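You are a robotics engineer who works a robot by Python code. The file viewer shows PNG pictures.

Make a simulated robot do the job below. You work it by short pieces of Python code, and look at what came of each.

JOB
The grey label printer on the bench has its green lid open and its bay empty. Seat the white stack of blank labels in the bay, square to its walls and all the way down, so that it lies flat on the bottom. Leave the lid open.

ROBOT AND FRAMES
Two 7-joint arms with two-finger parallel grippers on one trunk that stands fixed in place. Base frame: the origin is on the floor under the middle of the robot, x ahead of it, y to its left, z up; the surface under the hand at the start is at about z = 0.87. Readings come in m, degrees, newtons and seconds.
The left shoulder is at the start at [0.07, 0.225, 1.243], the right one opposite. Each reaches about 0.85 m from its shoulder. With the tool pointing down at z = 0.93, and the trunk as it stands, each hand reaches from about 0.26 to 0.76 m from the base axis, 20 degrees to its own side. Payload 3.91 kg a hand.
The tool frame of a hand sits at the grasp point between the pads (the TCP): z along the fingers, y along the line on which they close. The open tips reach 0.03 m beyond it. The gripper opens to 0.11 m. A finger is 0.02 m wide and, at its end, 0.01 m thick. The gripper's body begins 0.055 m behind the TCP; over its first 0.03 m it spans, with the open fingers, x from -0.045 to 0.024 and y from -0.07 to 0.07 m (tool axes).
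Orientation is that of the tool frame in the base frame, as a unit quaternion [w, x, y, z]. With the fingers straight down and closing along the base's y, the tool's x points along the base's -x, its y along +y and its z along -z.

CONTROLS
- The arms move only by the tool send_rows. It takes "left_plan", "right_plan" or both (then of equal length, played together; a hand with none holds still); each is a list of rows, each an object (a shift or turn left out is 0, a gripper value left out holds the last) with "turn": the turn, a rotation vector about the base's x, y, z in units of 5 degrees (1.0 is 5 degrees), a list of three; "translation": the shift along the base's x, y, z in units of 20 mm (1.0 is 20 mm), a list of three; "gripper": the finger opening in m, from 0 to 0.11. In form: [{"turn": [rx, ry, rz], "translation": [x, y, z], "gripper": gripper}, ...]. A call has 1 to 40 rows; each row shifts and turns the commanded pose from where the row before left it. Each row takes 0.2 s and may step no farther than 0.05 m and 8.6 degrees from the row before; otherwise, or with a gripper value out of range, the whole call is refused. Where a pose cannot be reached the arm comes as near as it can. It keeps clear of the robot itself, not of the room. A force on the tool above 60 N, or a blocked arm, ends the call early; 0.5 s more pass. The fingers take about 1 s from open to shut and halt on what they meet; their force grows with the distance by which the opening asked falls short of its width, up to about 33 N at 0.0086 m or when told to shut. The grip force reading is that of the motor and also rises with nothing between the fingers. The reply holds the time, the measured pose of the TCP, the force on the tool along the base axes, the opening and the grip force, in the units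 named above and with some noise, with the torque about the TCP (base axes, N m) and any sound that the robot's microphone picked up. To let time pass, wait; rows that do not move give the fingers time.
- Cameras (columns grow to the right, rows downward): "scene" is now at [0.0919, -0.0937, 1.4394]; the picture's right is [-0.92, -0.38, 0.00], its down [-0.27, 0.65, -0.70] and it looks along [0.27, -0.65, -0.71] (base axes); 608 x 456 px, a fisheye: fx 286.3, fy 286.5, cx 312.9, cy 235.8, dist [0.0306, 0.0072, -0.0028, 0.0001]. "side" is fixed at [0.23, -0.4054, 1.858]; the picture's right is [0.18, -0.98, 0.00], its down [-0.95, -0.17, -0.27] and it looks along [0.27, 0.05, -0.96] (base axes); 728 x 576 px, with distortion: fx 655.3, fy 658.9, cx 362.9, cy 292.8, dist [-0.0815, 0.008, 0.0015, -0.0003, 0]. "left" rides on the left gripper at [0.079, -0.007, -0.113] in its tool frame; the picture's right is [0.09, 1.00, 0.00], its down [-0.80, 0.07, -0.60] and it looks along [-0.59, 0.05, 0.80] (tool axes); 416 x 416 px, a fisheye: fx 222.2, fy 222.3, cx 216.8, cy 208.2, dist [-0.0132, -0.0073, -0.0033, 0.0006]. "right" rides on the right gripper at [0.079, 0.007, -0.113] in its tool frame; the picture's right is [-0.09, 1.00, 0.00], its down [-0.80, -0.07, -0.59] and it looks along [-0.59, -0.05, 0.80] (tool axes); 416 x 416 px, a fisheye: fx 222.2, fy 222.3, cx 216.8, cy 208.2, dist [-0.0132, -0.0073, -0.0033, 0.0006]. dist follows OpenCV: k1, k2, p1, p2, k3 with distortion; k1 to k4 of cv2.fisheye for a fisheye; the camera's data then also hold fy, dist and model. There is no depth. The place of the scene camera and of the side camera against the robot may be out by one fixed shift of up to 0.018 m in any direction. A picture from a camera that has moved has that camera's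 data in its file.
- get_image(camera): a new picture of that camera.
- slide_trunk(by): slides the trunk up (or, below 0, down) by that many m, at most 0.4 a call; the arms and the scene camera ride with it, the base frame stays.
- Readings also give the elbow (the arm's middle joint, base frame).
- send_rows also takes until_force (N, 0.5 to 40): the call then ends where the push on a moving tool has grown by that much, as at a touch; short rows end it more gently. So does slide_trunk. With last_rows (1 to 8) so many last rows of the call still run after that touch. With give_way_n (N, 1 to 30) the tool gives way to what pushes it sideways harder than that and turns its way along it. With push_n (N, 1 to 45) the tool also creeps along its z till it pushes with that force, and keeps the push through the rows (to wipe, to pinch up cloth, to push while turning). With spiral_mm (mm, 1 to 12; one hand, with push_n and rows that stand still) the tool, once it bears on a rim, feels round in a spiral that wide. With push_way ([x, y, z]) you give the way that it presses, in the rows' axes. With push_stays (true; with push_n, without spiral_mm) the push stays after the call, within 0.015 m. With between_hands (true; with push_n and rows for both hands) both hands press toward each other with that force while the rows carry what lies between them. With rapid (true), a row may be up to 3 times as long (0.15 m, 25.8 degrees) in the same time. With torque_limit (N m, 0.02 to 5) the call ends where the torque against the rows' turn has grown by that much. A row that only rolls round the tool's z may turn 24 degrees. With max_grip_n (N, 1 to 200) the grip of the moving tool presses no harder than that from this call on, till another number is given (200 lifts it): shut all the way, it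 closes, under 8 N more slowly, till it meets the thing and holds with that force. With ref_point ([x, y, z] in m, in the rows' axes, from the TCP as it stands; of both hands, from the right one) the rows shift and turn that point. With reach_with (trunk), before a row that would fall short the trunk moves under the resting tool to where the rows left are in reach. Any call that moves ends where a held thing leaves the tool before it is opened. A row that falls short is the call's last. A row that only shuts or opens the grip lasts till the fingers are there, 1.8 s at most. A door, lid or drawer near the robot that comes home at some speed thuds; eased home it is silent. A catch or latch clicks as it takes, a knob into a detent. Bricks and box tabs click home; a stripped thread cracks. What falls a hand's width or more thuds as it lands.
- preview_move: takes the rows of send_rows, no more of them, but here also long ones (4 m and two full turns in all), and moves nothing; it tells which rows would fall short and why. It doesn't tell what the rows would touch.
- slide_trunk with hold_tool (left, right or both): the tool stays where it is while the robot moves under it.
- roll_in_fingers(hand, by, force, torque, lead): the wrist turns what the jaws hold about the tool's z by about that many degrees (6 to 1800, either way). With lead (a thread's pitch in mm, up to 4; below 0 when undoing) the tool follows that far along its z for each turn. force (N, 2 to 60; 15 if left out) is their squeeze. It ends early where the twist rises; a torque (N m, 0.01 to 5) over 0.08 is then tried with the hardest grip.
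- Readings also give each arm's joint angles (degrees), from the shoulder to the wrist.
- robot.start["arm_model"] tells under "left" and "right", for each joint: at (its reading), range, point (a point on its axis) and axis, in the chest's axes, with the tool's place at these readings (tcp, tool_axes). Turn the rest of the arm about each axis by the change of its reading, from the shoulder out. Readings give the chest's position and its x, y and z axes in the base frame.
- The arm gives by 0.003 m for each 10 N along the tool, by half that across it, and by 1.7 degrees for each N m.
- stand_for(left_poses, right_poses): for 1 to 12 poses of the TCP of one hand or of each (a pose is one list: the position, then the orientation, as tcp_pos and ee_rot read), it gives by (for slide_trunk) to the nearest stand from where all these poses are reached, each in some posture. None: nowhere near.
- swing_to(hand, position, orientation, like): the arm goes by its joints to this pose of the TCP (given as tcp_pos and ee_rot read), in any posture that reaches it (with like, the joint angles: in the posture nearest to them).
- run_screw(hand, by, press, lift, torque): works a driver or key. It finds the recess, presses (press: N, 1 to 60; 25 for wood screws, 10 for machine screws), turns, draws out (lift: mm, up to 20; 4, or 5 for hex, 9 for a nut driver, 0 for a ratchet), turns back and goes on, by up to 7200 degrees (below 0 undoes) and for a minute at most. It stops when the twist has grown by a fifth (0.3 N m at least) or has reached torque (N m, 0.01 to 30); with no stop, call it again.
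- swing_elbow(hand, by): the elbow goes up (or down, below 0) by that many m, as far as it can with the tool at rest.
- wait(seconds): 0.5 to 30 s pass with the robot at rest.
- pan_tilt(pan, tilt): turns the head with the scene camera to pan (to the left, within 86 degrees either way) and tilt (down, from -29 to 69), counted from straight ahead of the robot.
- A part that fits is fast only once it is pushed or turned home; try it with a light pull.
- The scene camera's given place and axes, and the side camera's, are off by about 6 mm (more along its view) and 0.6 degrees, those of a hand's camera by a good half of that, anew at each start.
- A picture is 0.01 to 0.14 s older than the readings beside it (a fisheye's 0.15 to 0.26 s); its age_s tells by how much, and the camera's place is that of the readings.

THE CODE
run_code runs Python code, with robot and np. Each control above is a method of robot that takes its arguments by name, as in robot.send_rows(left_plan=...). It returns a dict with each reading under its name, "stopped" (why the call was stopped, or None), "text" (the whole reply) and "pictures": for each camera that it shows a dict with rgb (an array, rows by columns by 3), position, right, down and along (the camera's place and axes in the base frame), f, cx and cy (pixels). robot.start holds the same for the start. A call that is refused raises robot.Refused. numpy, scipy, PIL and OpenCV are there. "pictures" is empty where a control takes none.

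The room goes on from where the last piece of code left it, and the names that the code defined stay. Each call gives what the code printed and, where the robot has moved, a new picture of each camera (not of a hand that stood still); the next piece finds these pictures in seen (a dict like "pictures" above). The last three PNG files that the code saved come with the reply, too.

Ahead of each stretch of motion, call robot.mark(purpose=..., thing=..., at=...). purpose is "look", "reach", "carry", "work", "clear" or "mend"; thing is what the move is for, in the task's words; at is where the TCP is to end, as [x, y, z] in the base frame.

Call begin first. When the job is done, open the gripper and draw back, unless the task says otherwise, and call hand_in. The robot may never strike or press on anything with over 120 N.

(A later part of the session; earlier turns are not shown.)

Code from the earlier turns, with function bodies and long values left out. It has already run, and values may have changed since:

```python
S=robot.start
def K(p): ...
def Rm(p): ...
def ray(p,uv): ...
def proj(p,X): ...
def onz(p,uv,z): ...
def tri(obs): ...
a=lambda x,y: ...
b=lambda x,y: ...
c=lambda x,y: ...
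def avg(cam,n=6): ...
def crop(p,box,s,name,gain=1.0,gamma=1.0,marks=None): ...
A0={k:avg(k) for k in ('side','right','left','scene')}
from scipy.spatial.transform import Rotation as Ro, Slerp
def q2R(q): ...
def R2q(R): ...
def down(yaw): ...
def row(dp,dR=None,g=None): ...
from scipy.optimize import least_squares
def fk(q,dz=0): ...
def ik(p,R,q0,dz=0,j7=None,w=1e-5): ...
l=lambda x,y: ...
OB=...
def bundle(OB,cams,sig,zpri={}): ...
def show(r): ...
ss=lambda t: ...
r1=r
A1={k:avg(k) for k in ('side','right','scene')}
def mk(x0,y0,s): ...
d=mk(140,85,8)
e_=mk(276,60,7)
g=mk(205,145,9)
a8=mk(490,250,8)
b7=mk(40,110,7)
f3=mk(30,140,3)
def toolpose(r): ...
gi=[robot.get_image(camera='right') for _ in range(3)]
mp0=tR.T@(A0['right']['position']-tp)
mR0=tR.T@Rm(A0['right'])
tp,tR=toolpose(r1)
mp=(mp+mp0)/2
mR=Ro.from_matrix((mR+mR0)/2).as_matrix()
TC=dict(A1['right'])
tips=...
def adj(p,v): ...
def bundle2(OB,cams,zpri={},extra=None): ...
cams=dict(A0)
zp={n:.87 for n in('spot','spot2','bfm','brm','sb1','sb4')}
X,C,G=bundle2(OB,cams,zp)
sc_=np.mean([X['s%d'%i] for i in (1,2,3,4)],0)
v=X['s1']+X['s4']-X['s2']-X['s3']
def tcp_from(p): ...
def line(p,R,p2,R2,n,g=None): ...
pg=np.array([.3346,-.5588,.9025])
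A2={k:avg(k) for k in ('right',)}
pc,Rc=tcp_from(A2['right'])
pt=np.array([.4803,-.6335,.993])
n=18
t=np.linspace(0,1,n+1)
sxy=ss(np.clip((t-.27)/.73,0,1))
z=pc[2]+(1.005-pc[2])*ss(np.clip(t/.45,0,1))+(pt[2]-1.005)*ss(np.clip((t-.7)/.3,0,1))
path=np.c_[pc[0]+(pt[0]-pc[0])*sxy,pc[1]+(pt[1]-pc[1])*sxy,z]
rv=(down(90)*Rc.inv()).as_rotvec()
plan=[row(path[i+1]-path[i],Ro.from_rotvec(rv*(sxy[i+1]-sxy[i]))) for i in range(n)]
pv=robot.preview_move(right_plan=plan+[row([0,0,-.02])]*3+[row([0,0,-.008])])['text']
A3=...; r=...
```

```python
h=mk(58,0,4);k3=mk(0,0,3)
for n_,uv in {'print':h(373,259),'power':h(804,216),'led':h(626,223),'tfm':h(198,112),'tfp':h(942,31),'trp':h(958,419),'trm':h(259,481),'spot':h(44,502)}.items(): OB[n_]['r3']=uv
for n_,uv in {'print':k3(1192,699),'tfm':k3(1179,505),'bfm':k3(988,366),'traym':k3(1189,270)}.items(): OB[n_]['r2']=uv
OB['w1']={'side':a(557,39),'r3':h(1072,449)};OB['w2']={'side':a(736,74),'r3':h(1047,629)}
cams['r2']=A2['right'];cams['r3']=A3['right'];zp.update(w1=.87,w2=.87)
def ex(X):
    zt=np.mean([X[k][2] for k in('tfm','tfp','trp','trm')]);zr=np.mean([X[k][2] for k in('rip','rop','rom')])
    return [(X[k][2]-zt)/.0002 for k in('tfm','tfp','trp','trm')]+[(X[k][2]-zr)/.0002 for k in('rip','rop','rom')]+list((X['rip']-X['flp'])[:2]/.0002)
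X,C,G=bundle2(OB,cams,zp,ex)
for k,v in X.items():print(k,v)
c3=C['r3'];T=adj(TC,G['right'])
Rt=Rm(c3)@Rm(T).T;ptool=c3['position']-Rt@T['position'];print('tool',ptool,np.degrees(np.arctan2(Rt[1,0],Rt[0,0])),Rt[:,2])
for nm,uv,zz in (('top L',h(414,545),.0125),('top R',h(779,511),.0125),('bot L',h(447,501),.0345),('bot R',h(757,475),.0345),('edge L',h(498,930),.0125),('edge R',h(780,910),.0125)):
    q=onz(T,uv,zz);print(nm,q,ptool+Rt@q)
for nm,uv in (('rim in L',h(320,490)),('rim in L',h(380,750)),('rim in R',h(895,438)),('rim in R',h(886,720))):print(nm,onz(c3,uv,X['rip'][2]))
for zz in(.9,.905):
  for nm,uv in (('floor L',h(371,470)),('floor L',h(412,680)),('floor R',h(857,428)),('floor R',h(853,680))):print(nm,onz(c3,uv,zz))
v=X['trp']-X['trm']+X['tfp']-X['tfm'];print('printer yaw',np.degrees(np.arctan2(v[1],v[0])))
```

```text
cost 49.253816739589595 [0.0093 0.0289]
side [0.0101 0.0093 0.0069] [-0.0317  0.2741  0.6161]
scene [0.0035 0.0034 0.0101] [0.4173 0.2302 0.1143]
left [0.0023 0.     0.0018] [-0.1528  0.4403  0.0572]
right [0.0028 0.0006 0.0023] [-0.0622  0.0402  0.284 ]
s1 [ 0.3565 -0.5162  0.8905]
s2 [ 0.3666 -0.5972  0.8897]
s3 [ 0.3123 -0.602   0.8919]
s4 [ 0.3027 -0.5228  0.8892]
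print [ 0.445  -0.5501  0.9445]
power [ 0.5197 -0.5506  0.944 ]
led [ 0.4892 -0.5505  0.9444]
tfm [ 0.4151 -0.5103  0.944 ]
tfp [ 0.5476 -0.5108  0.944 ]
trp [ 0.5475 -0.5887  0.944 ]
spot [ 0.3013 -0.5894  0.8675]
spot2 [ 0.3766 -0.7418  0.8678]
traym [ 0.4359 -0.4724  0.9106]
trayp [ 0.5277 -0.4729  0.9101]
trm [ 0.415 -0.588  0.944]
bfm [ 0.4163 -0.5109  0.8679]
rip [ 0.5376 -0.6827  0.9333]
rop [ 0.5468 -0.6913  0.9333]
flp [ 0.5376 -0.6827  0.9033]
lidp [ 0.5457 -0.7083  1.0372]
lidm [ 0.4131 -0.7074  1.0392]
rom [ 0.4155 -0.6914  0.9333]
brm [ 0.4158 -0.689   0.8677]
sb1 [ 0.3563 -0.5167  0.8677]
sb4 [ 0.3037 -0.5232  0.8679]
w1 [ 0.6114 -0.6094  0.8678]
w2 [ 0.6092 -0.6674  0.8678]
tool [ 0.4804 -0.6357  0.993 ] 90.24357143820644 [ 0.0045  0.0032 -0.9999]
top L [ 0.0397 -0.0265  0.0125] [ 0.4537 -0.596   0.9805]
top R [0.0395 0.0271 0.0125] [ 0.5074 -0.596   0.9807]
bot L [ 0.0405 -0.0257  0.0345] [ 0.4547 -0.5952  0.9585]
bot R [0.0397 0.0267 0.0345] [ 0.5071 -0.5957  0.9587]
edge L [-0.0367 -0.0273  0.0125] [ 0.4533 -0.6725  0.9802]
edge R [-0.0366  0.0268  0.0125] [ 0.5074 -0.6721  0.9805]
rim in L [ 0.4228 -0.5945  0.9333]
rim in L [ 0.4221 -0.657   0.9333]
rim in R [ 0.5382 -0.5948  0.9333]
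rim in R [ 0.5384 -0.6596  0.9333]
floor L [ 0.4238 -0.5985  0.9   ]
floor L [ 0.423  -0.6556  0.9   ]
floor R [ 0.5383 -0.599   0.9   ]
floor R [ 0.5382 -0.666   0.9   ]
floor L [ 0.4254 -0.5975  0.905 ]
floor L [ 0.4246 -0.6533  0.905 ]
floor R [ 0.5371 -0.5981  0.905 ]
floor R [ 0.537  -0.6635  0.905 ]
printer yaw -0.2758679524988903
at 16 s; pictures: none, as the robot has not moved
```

```python
robot.mark(purpose='carry',thing='white stack of blank labels',at=[.4804,-.6352,.937])
plan=[row([0,.0005/9,-.005],Ro.from_rotvec([0,0,np.radians(-.45/9)])) for _ in range(9)]+[row([0,0,-.003])]*2+[row([0,0,-.002])]*8
r=robot.send_rows(right_plan=plan,until_force=5);show(r);r4=r
A4={k:avg(k) for k in ('right','side','scene')}
print(tcp_from(A4['right'])[0])
c4=adj(A4['right'],G['right'])
crop(A4['right'],(0,0,416,270),3,'a.png',1.1,0.7,[proj(c4,X[k]) for k in ('print','power','led','trp','trm')])
crop(A4['scene'],(205,135,320,260),8,'b.png',1.3,0.8)
```

```text
stopped stopped in row 14 (right hand): the force on the tool changed by as much as was asked; the commanded pose now lies on the row's line, as far along as the tool got t 19.6
[0.4808, -0.6357, 0.9417] yaw 89.84 z [ 0.0014  0.0042 -1.    ] F [0.4, -0.7, 1.3] T [-0.02, -0.01, 0.0] w 0.0535 15.8 [-56.9, 133.8, -9.1, 61.0, -23.1, 49.6, -152.8] [0.0051, -0.0032, 1.2441]
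[ 0.4812 -0.6348  0.9412]
at 20 s; pictures: scene, right, side, a.png, b.png
```

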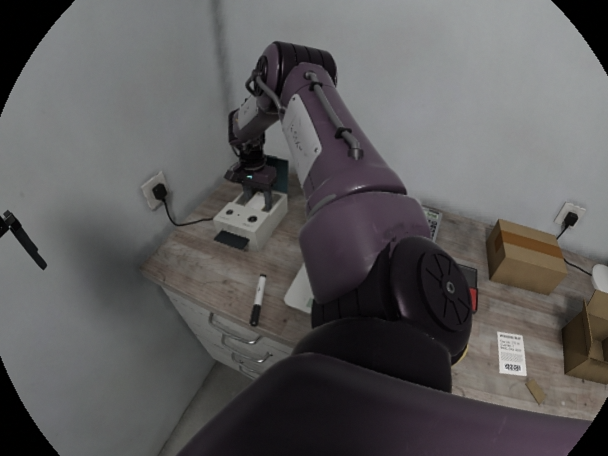

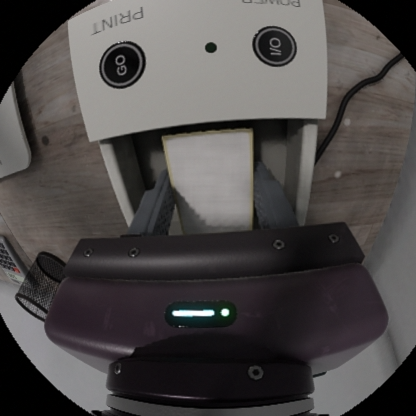

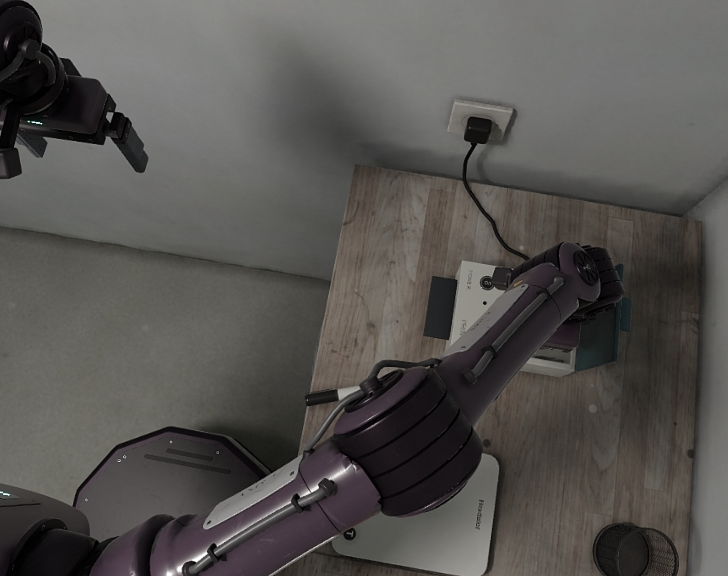

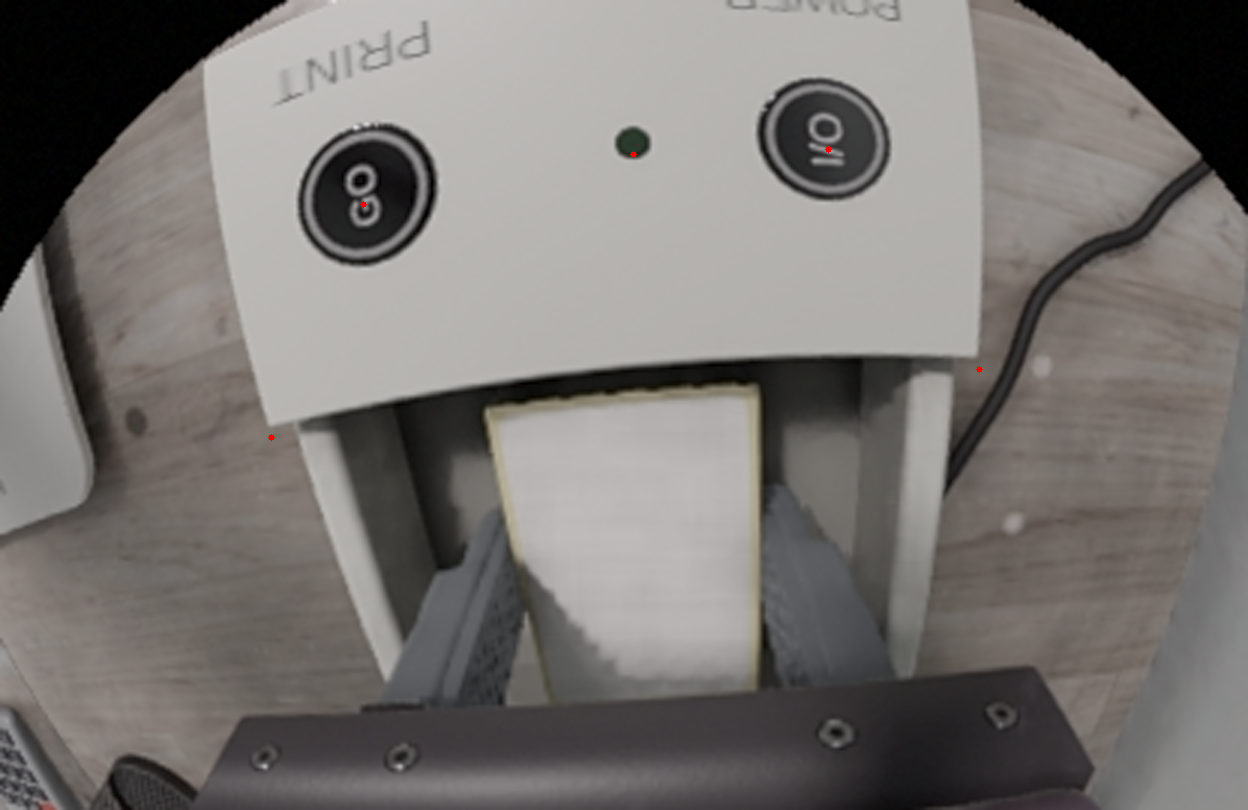

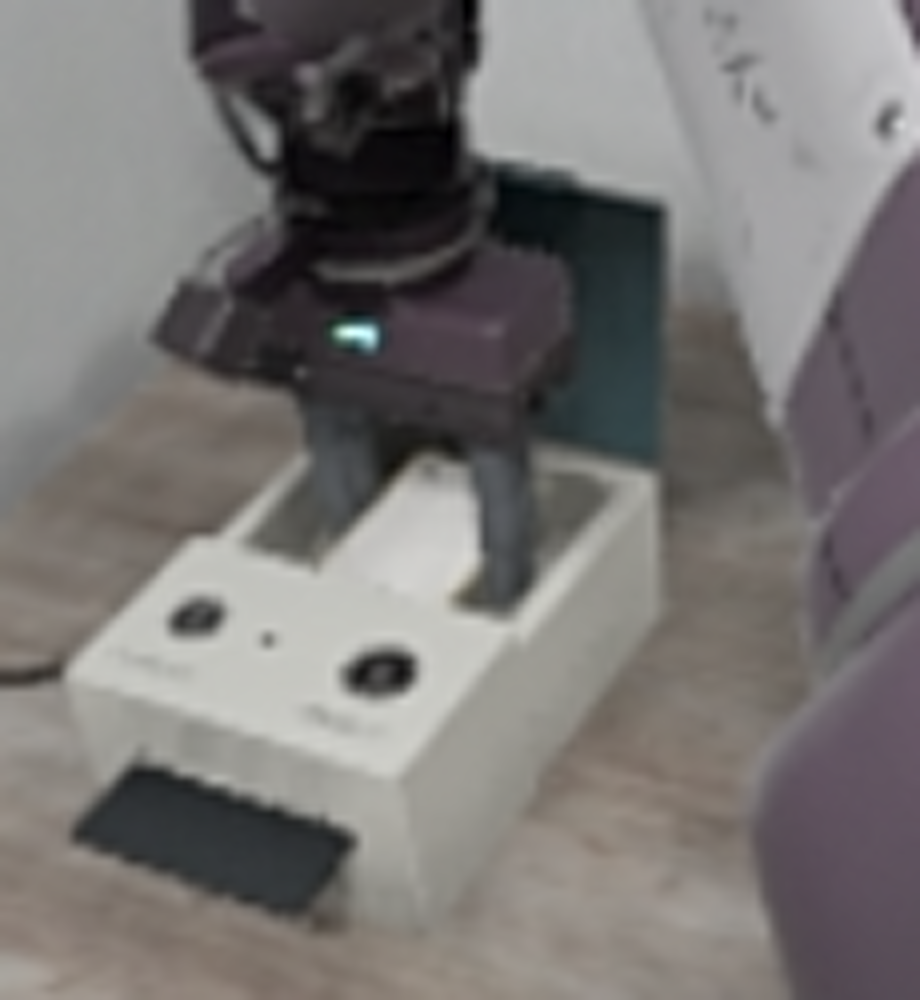

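```python
pc=np.array(r4['right_tcp_pos']);pe=np.array([.465,-.575,1.09]);n=12
t=np.linspace(0,1,n+1);sxy=ss(np.clip((t-.42)/.58,0,1))
path=pc+np.c_[sxy,sxy,ss(t)]*(pe-pc)
plan=[{'gripper':0.068}]+[row(path[i+1]-path[i]) for i in range(n)]
pv=robot.preview_move(right_plan=plan)['text'];print(pv)
if 'every row' in pv:
    robot.mark(purpose='clear',thing='white stack of blank labels',at=pe.tolist())
    r=robot.send_rows(right_plan=plan);show(r);r5=r;print([k for k in r if 'sound' in k])
    A5={k:avg(k) for k in ('right','side','scene')}
    crop(A5['right'],(150,70,320,240),7,'a.png',1.1,0.7)
    crop(A5['scene'],(205,135,320,260),8,'b.png',1.2,0.8)
```

```text
every row is in reach
stopped None t 23.4
[0.4644, -0.5721, 1.0904] yaw 89.84 z [ 0.      0.0057 -1.    ] F [0.2, 0.3, 0.2] T [0.0, -0.03, 0.0] w 0.0682 0.0 [-27.7, 144.6, -18.7, 80.5, -34.9, 54.2, -154.2] [0.0039, -0.0027, 1.2438]
[]
at 23 s; pictures: scene, right, side, a.png, b.png
```

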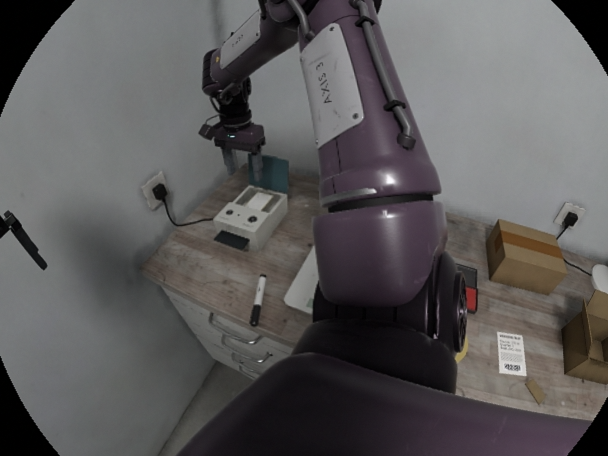

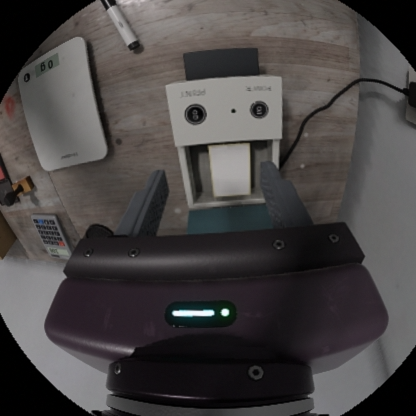

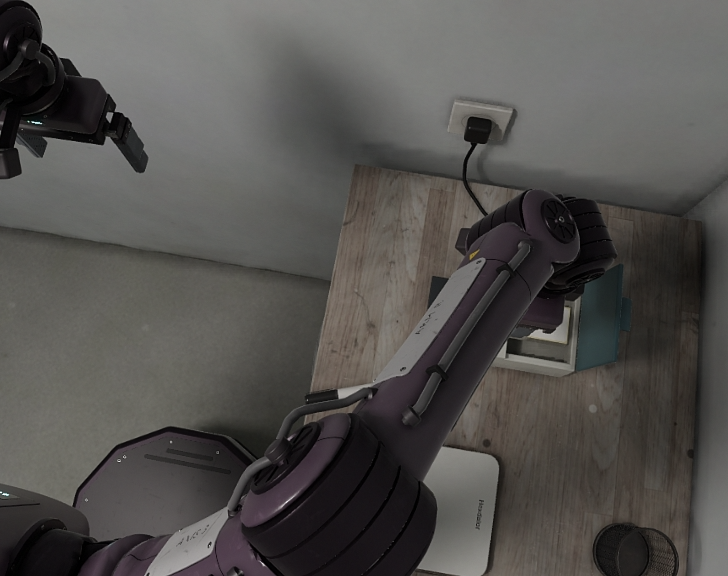

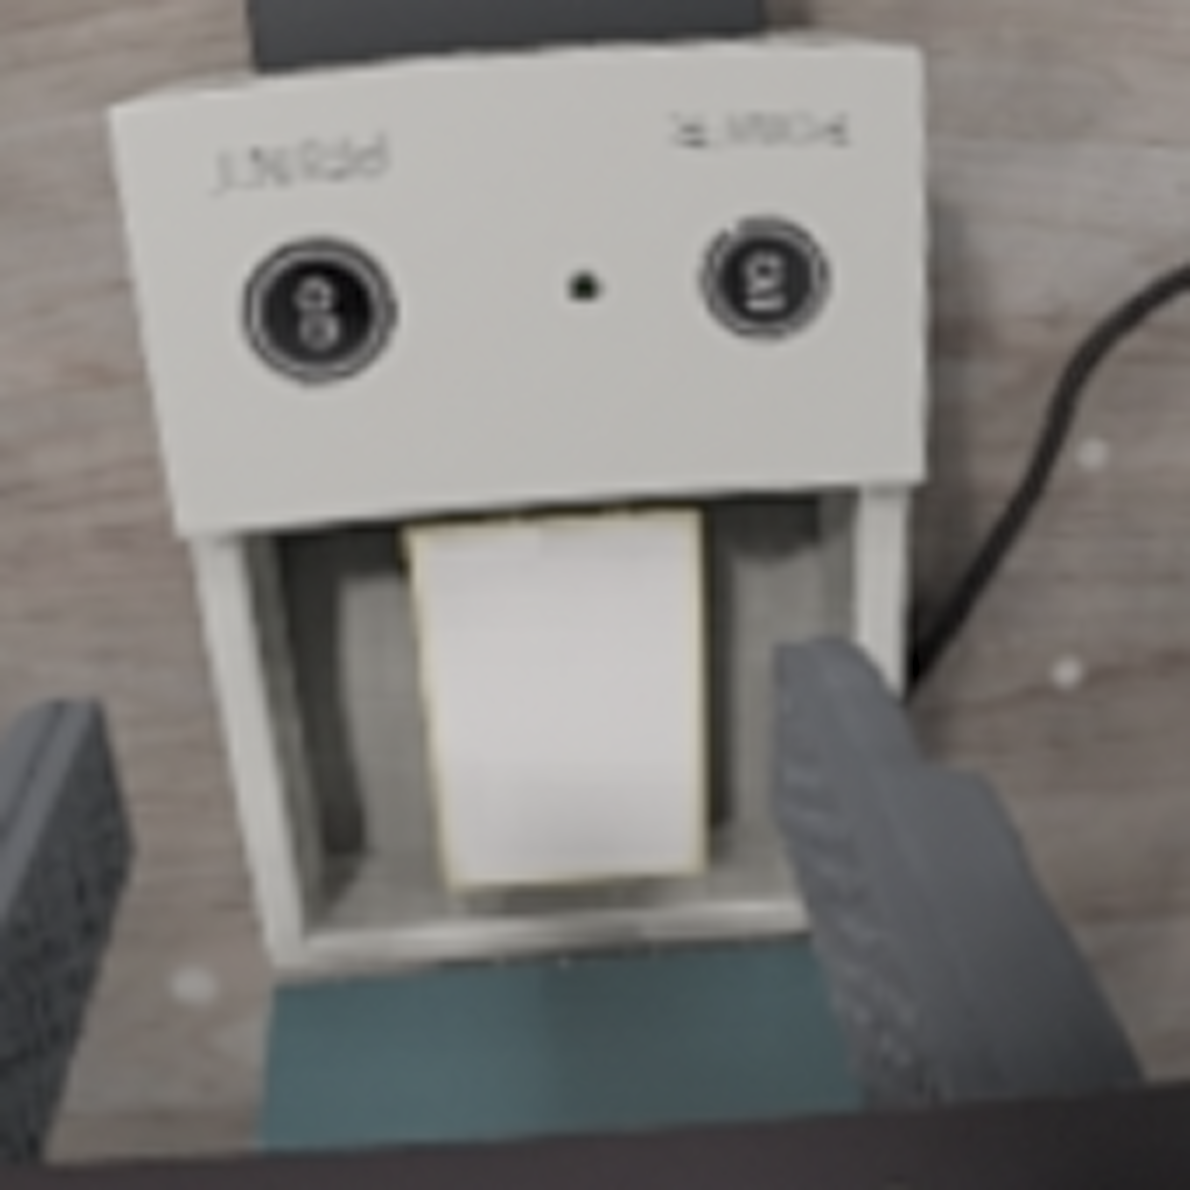

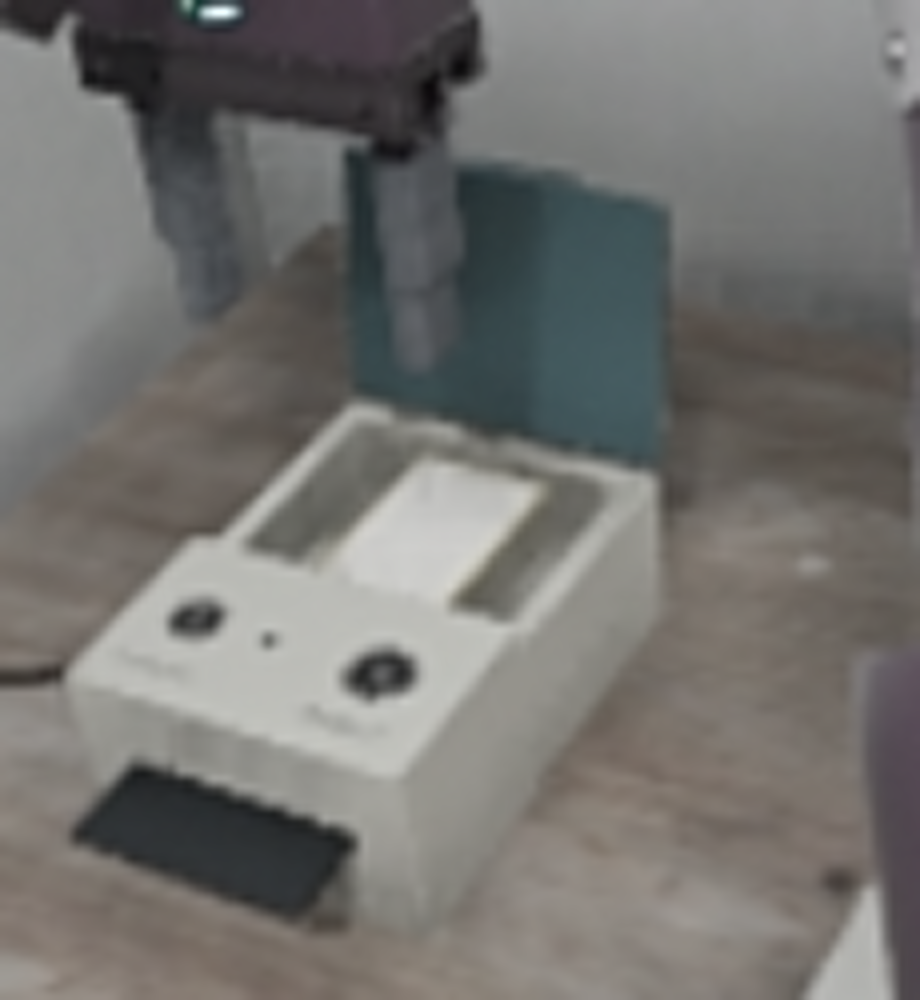

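```python
m=mk(150,70,7);c5=adj(A5['right'],G['right'])
ob={'print':m(319,310),'power':m(765,277),'led':m(584,287),'tfm':m(108,108),'tfp':m(921,46),'trp':m(926,481),'trm':m(178,537),'w1':m(1092,454),'w2':m(1067,673),'spot2':m(194,986)}
s=least_squares(lambda v:(proj(adj(c5,v),[X[k] for k in ob])-list(ob.values())).ravel(),np.zeros(6));c5=adj(c5,s.x);print(np.abs(s.fun).max())
Q=np.array([onz(c5,m(*u),.927) for u in((404,523),(702,506),(707,874),(449,891))]);print(Q)
v=Q[0]+Q[1]-Q[2]-Q[3];print('yaw',np.degrees(np.arctan2(v[1],v[0]))-90,[round(np.linalg.norm(Q[i]-Q[(i+1)%4]),4) for i in range(4)])
crop(A5['side'],(490,250,640,390),8,'a.png',1.2,0.8,[proj(C['side'],Q)])
```

```text
0.31845647643973507
[[ 0.4536 -0.5963  0.927 ]
 [ 0.5093 -0.5978  0.927 ]
 [ 0.5085 -0.6803  0.927 ]
 [ 0.4535 -0.6792  0.927 ]]
yaw -0.31682511815371583 [np.float64(0.0558), np.float64(0.0825), np.float64(0.0551), np.float64(0.0829)]
at 23 s; pictures: a.png
```

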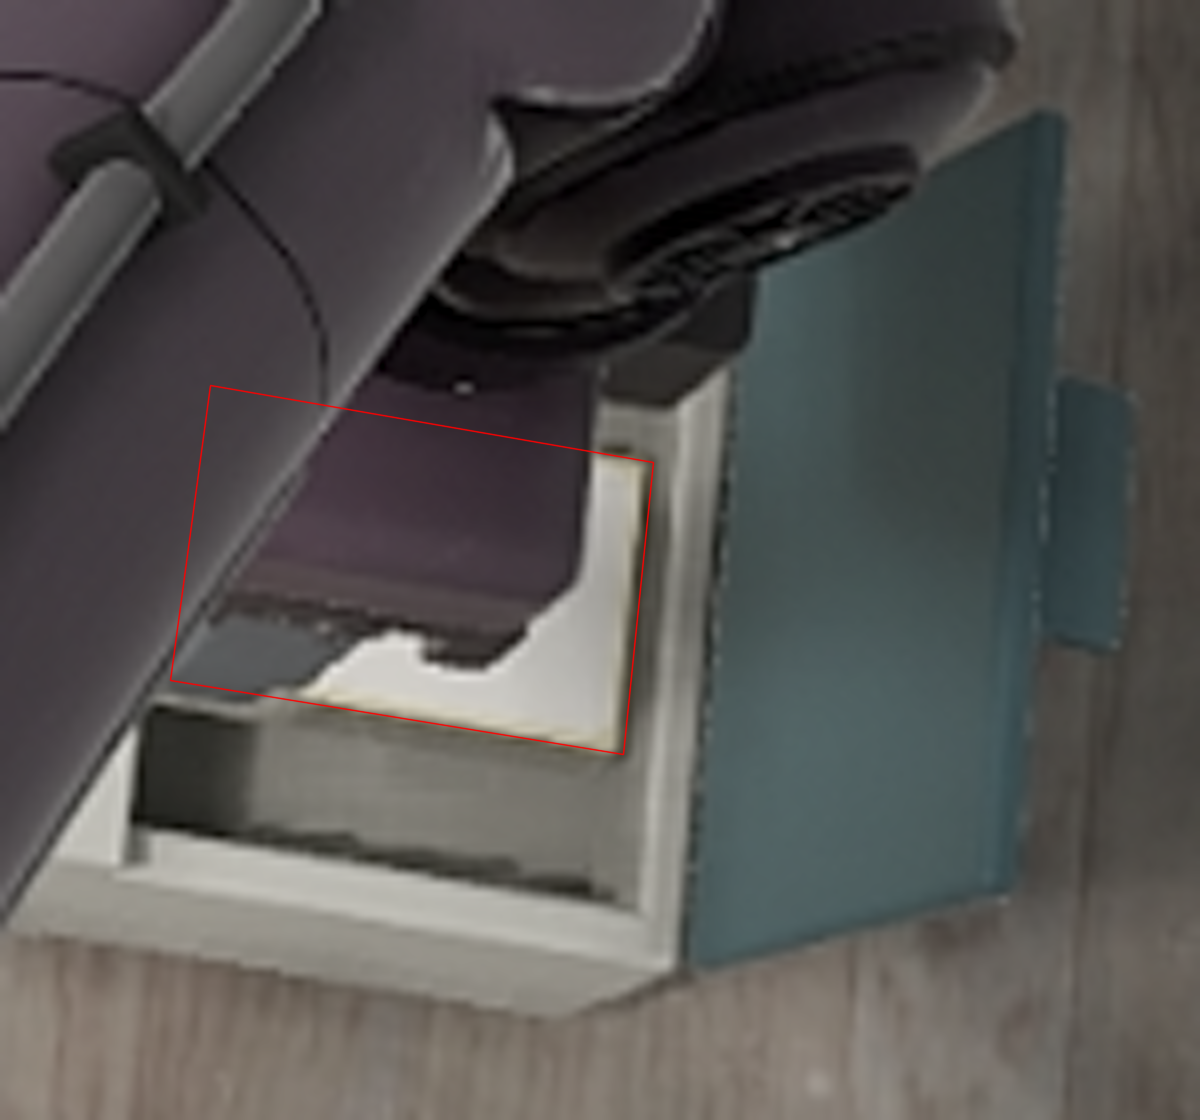

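Request:
hand_in()

```text
Handed in.
```

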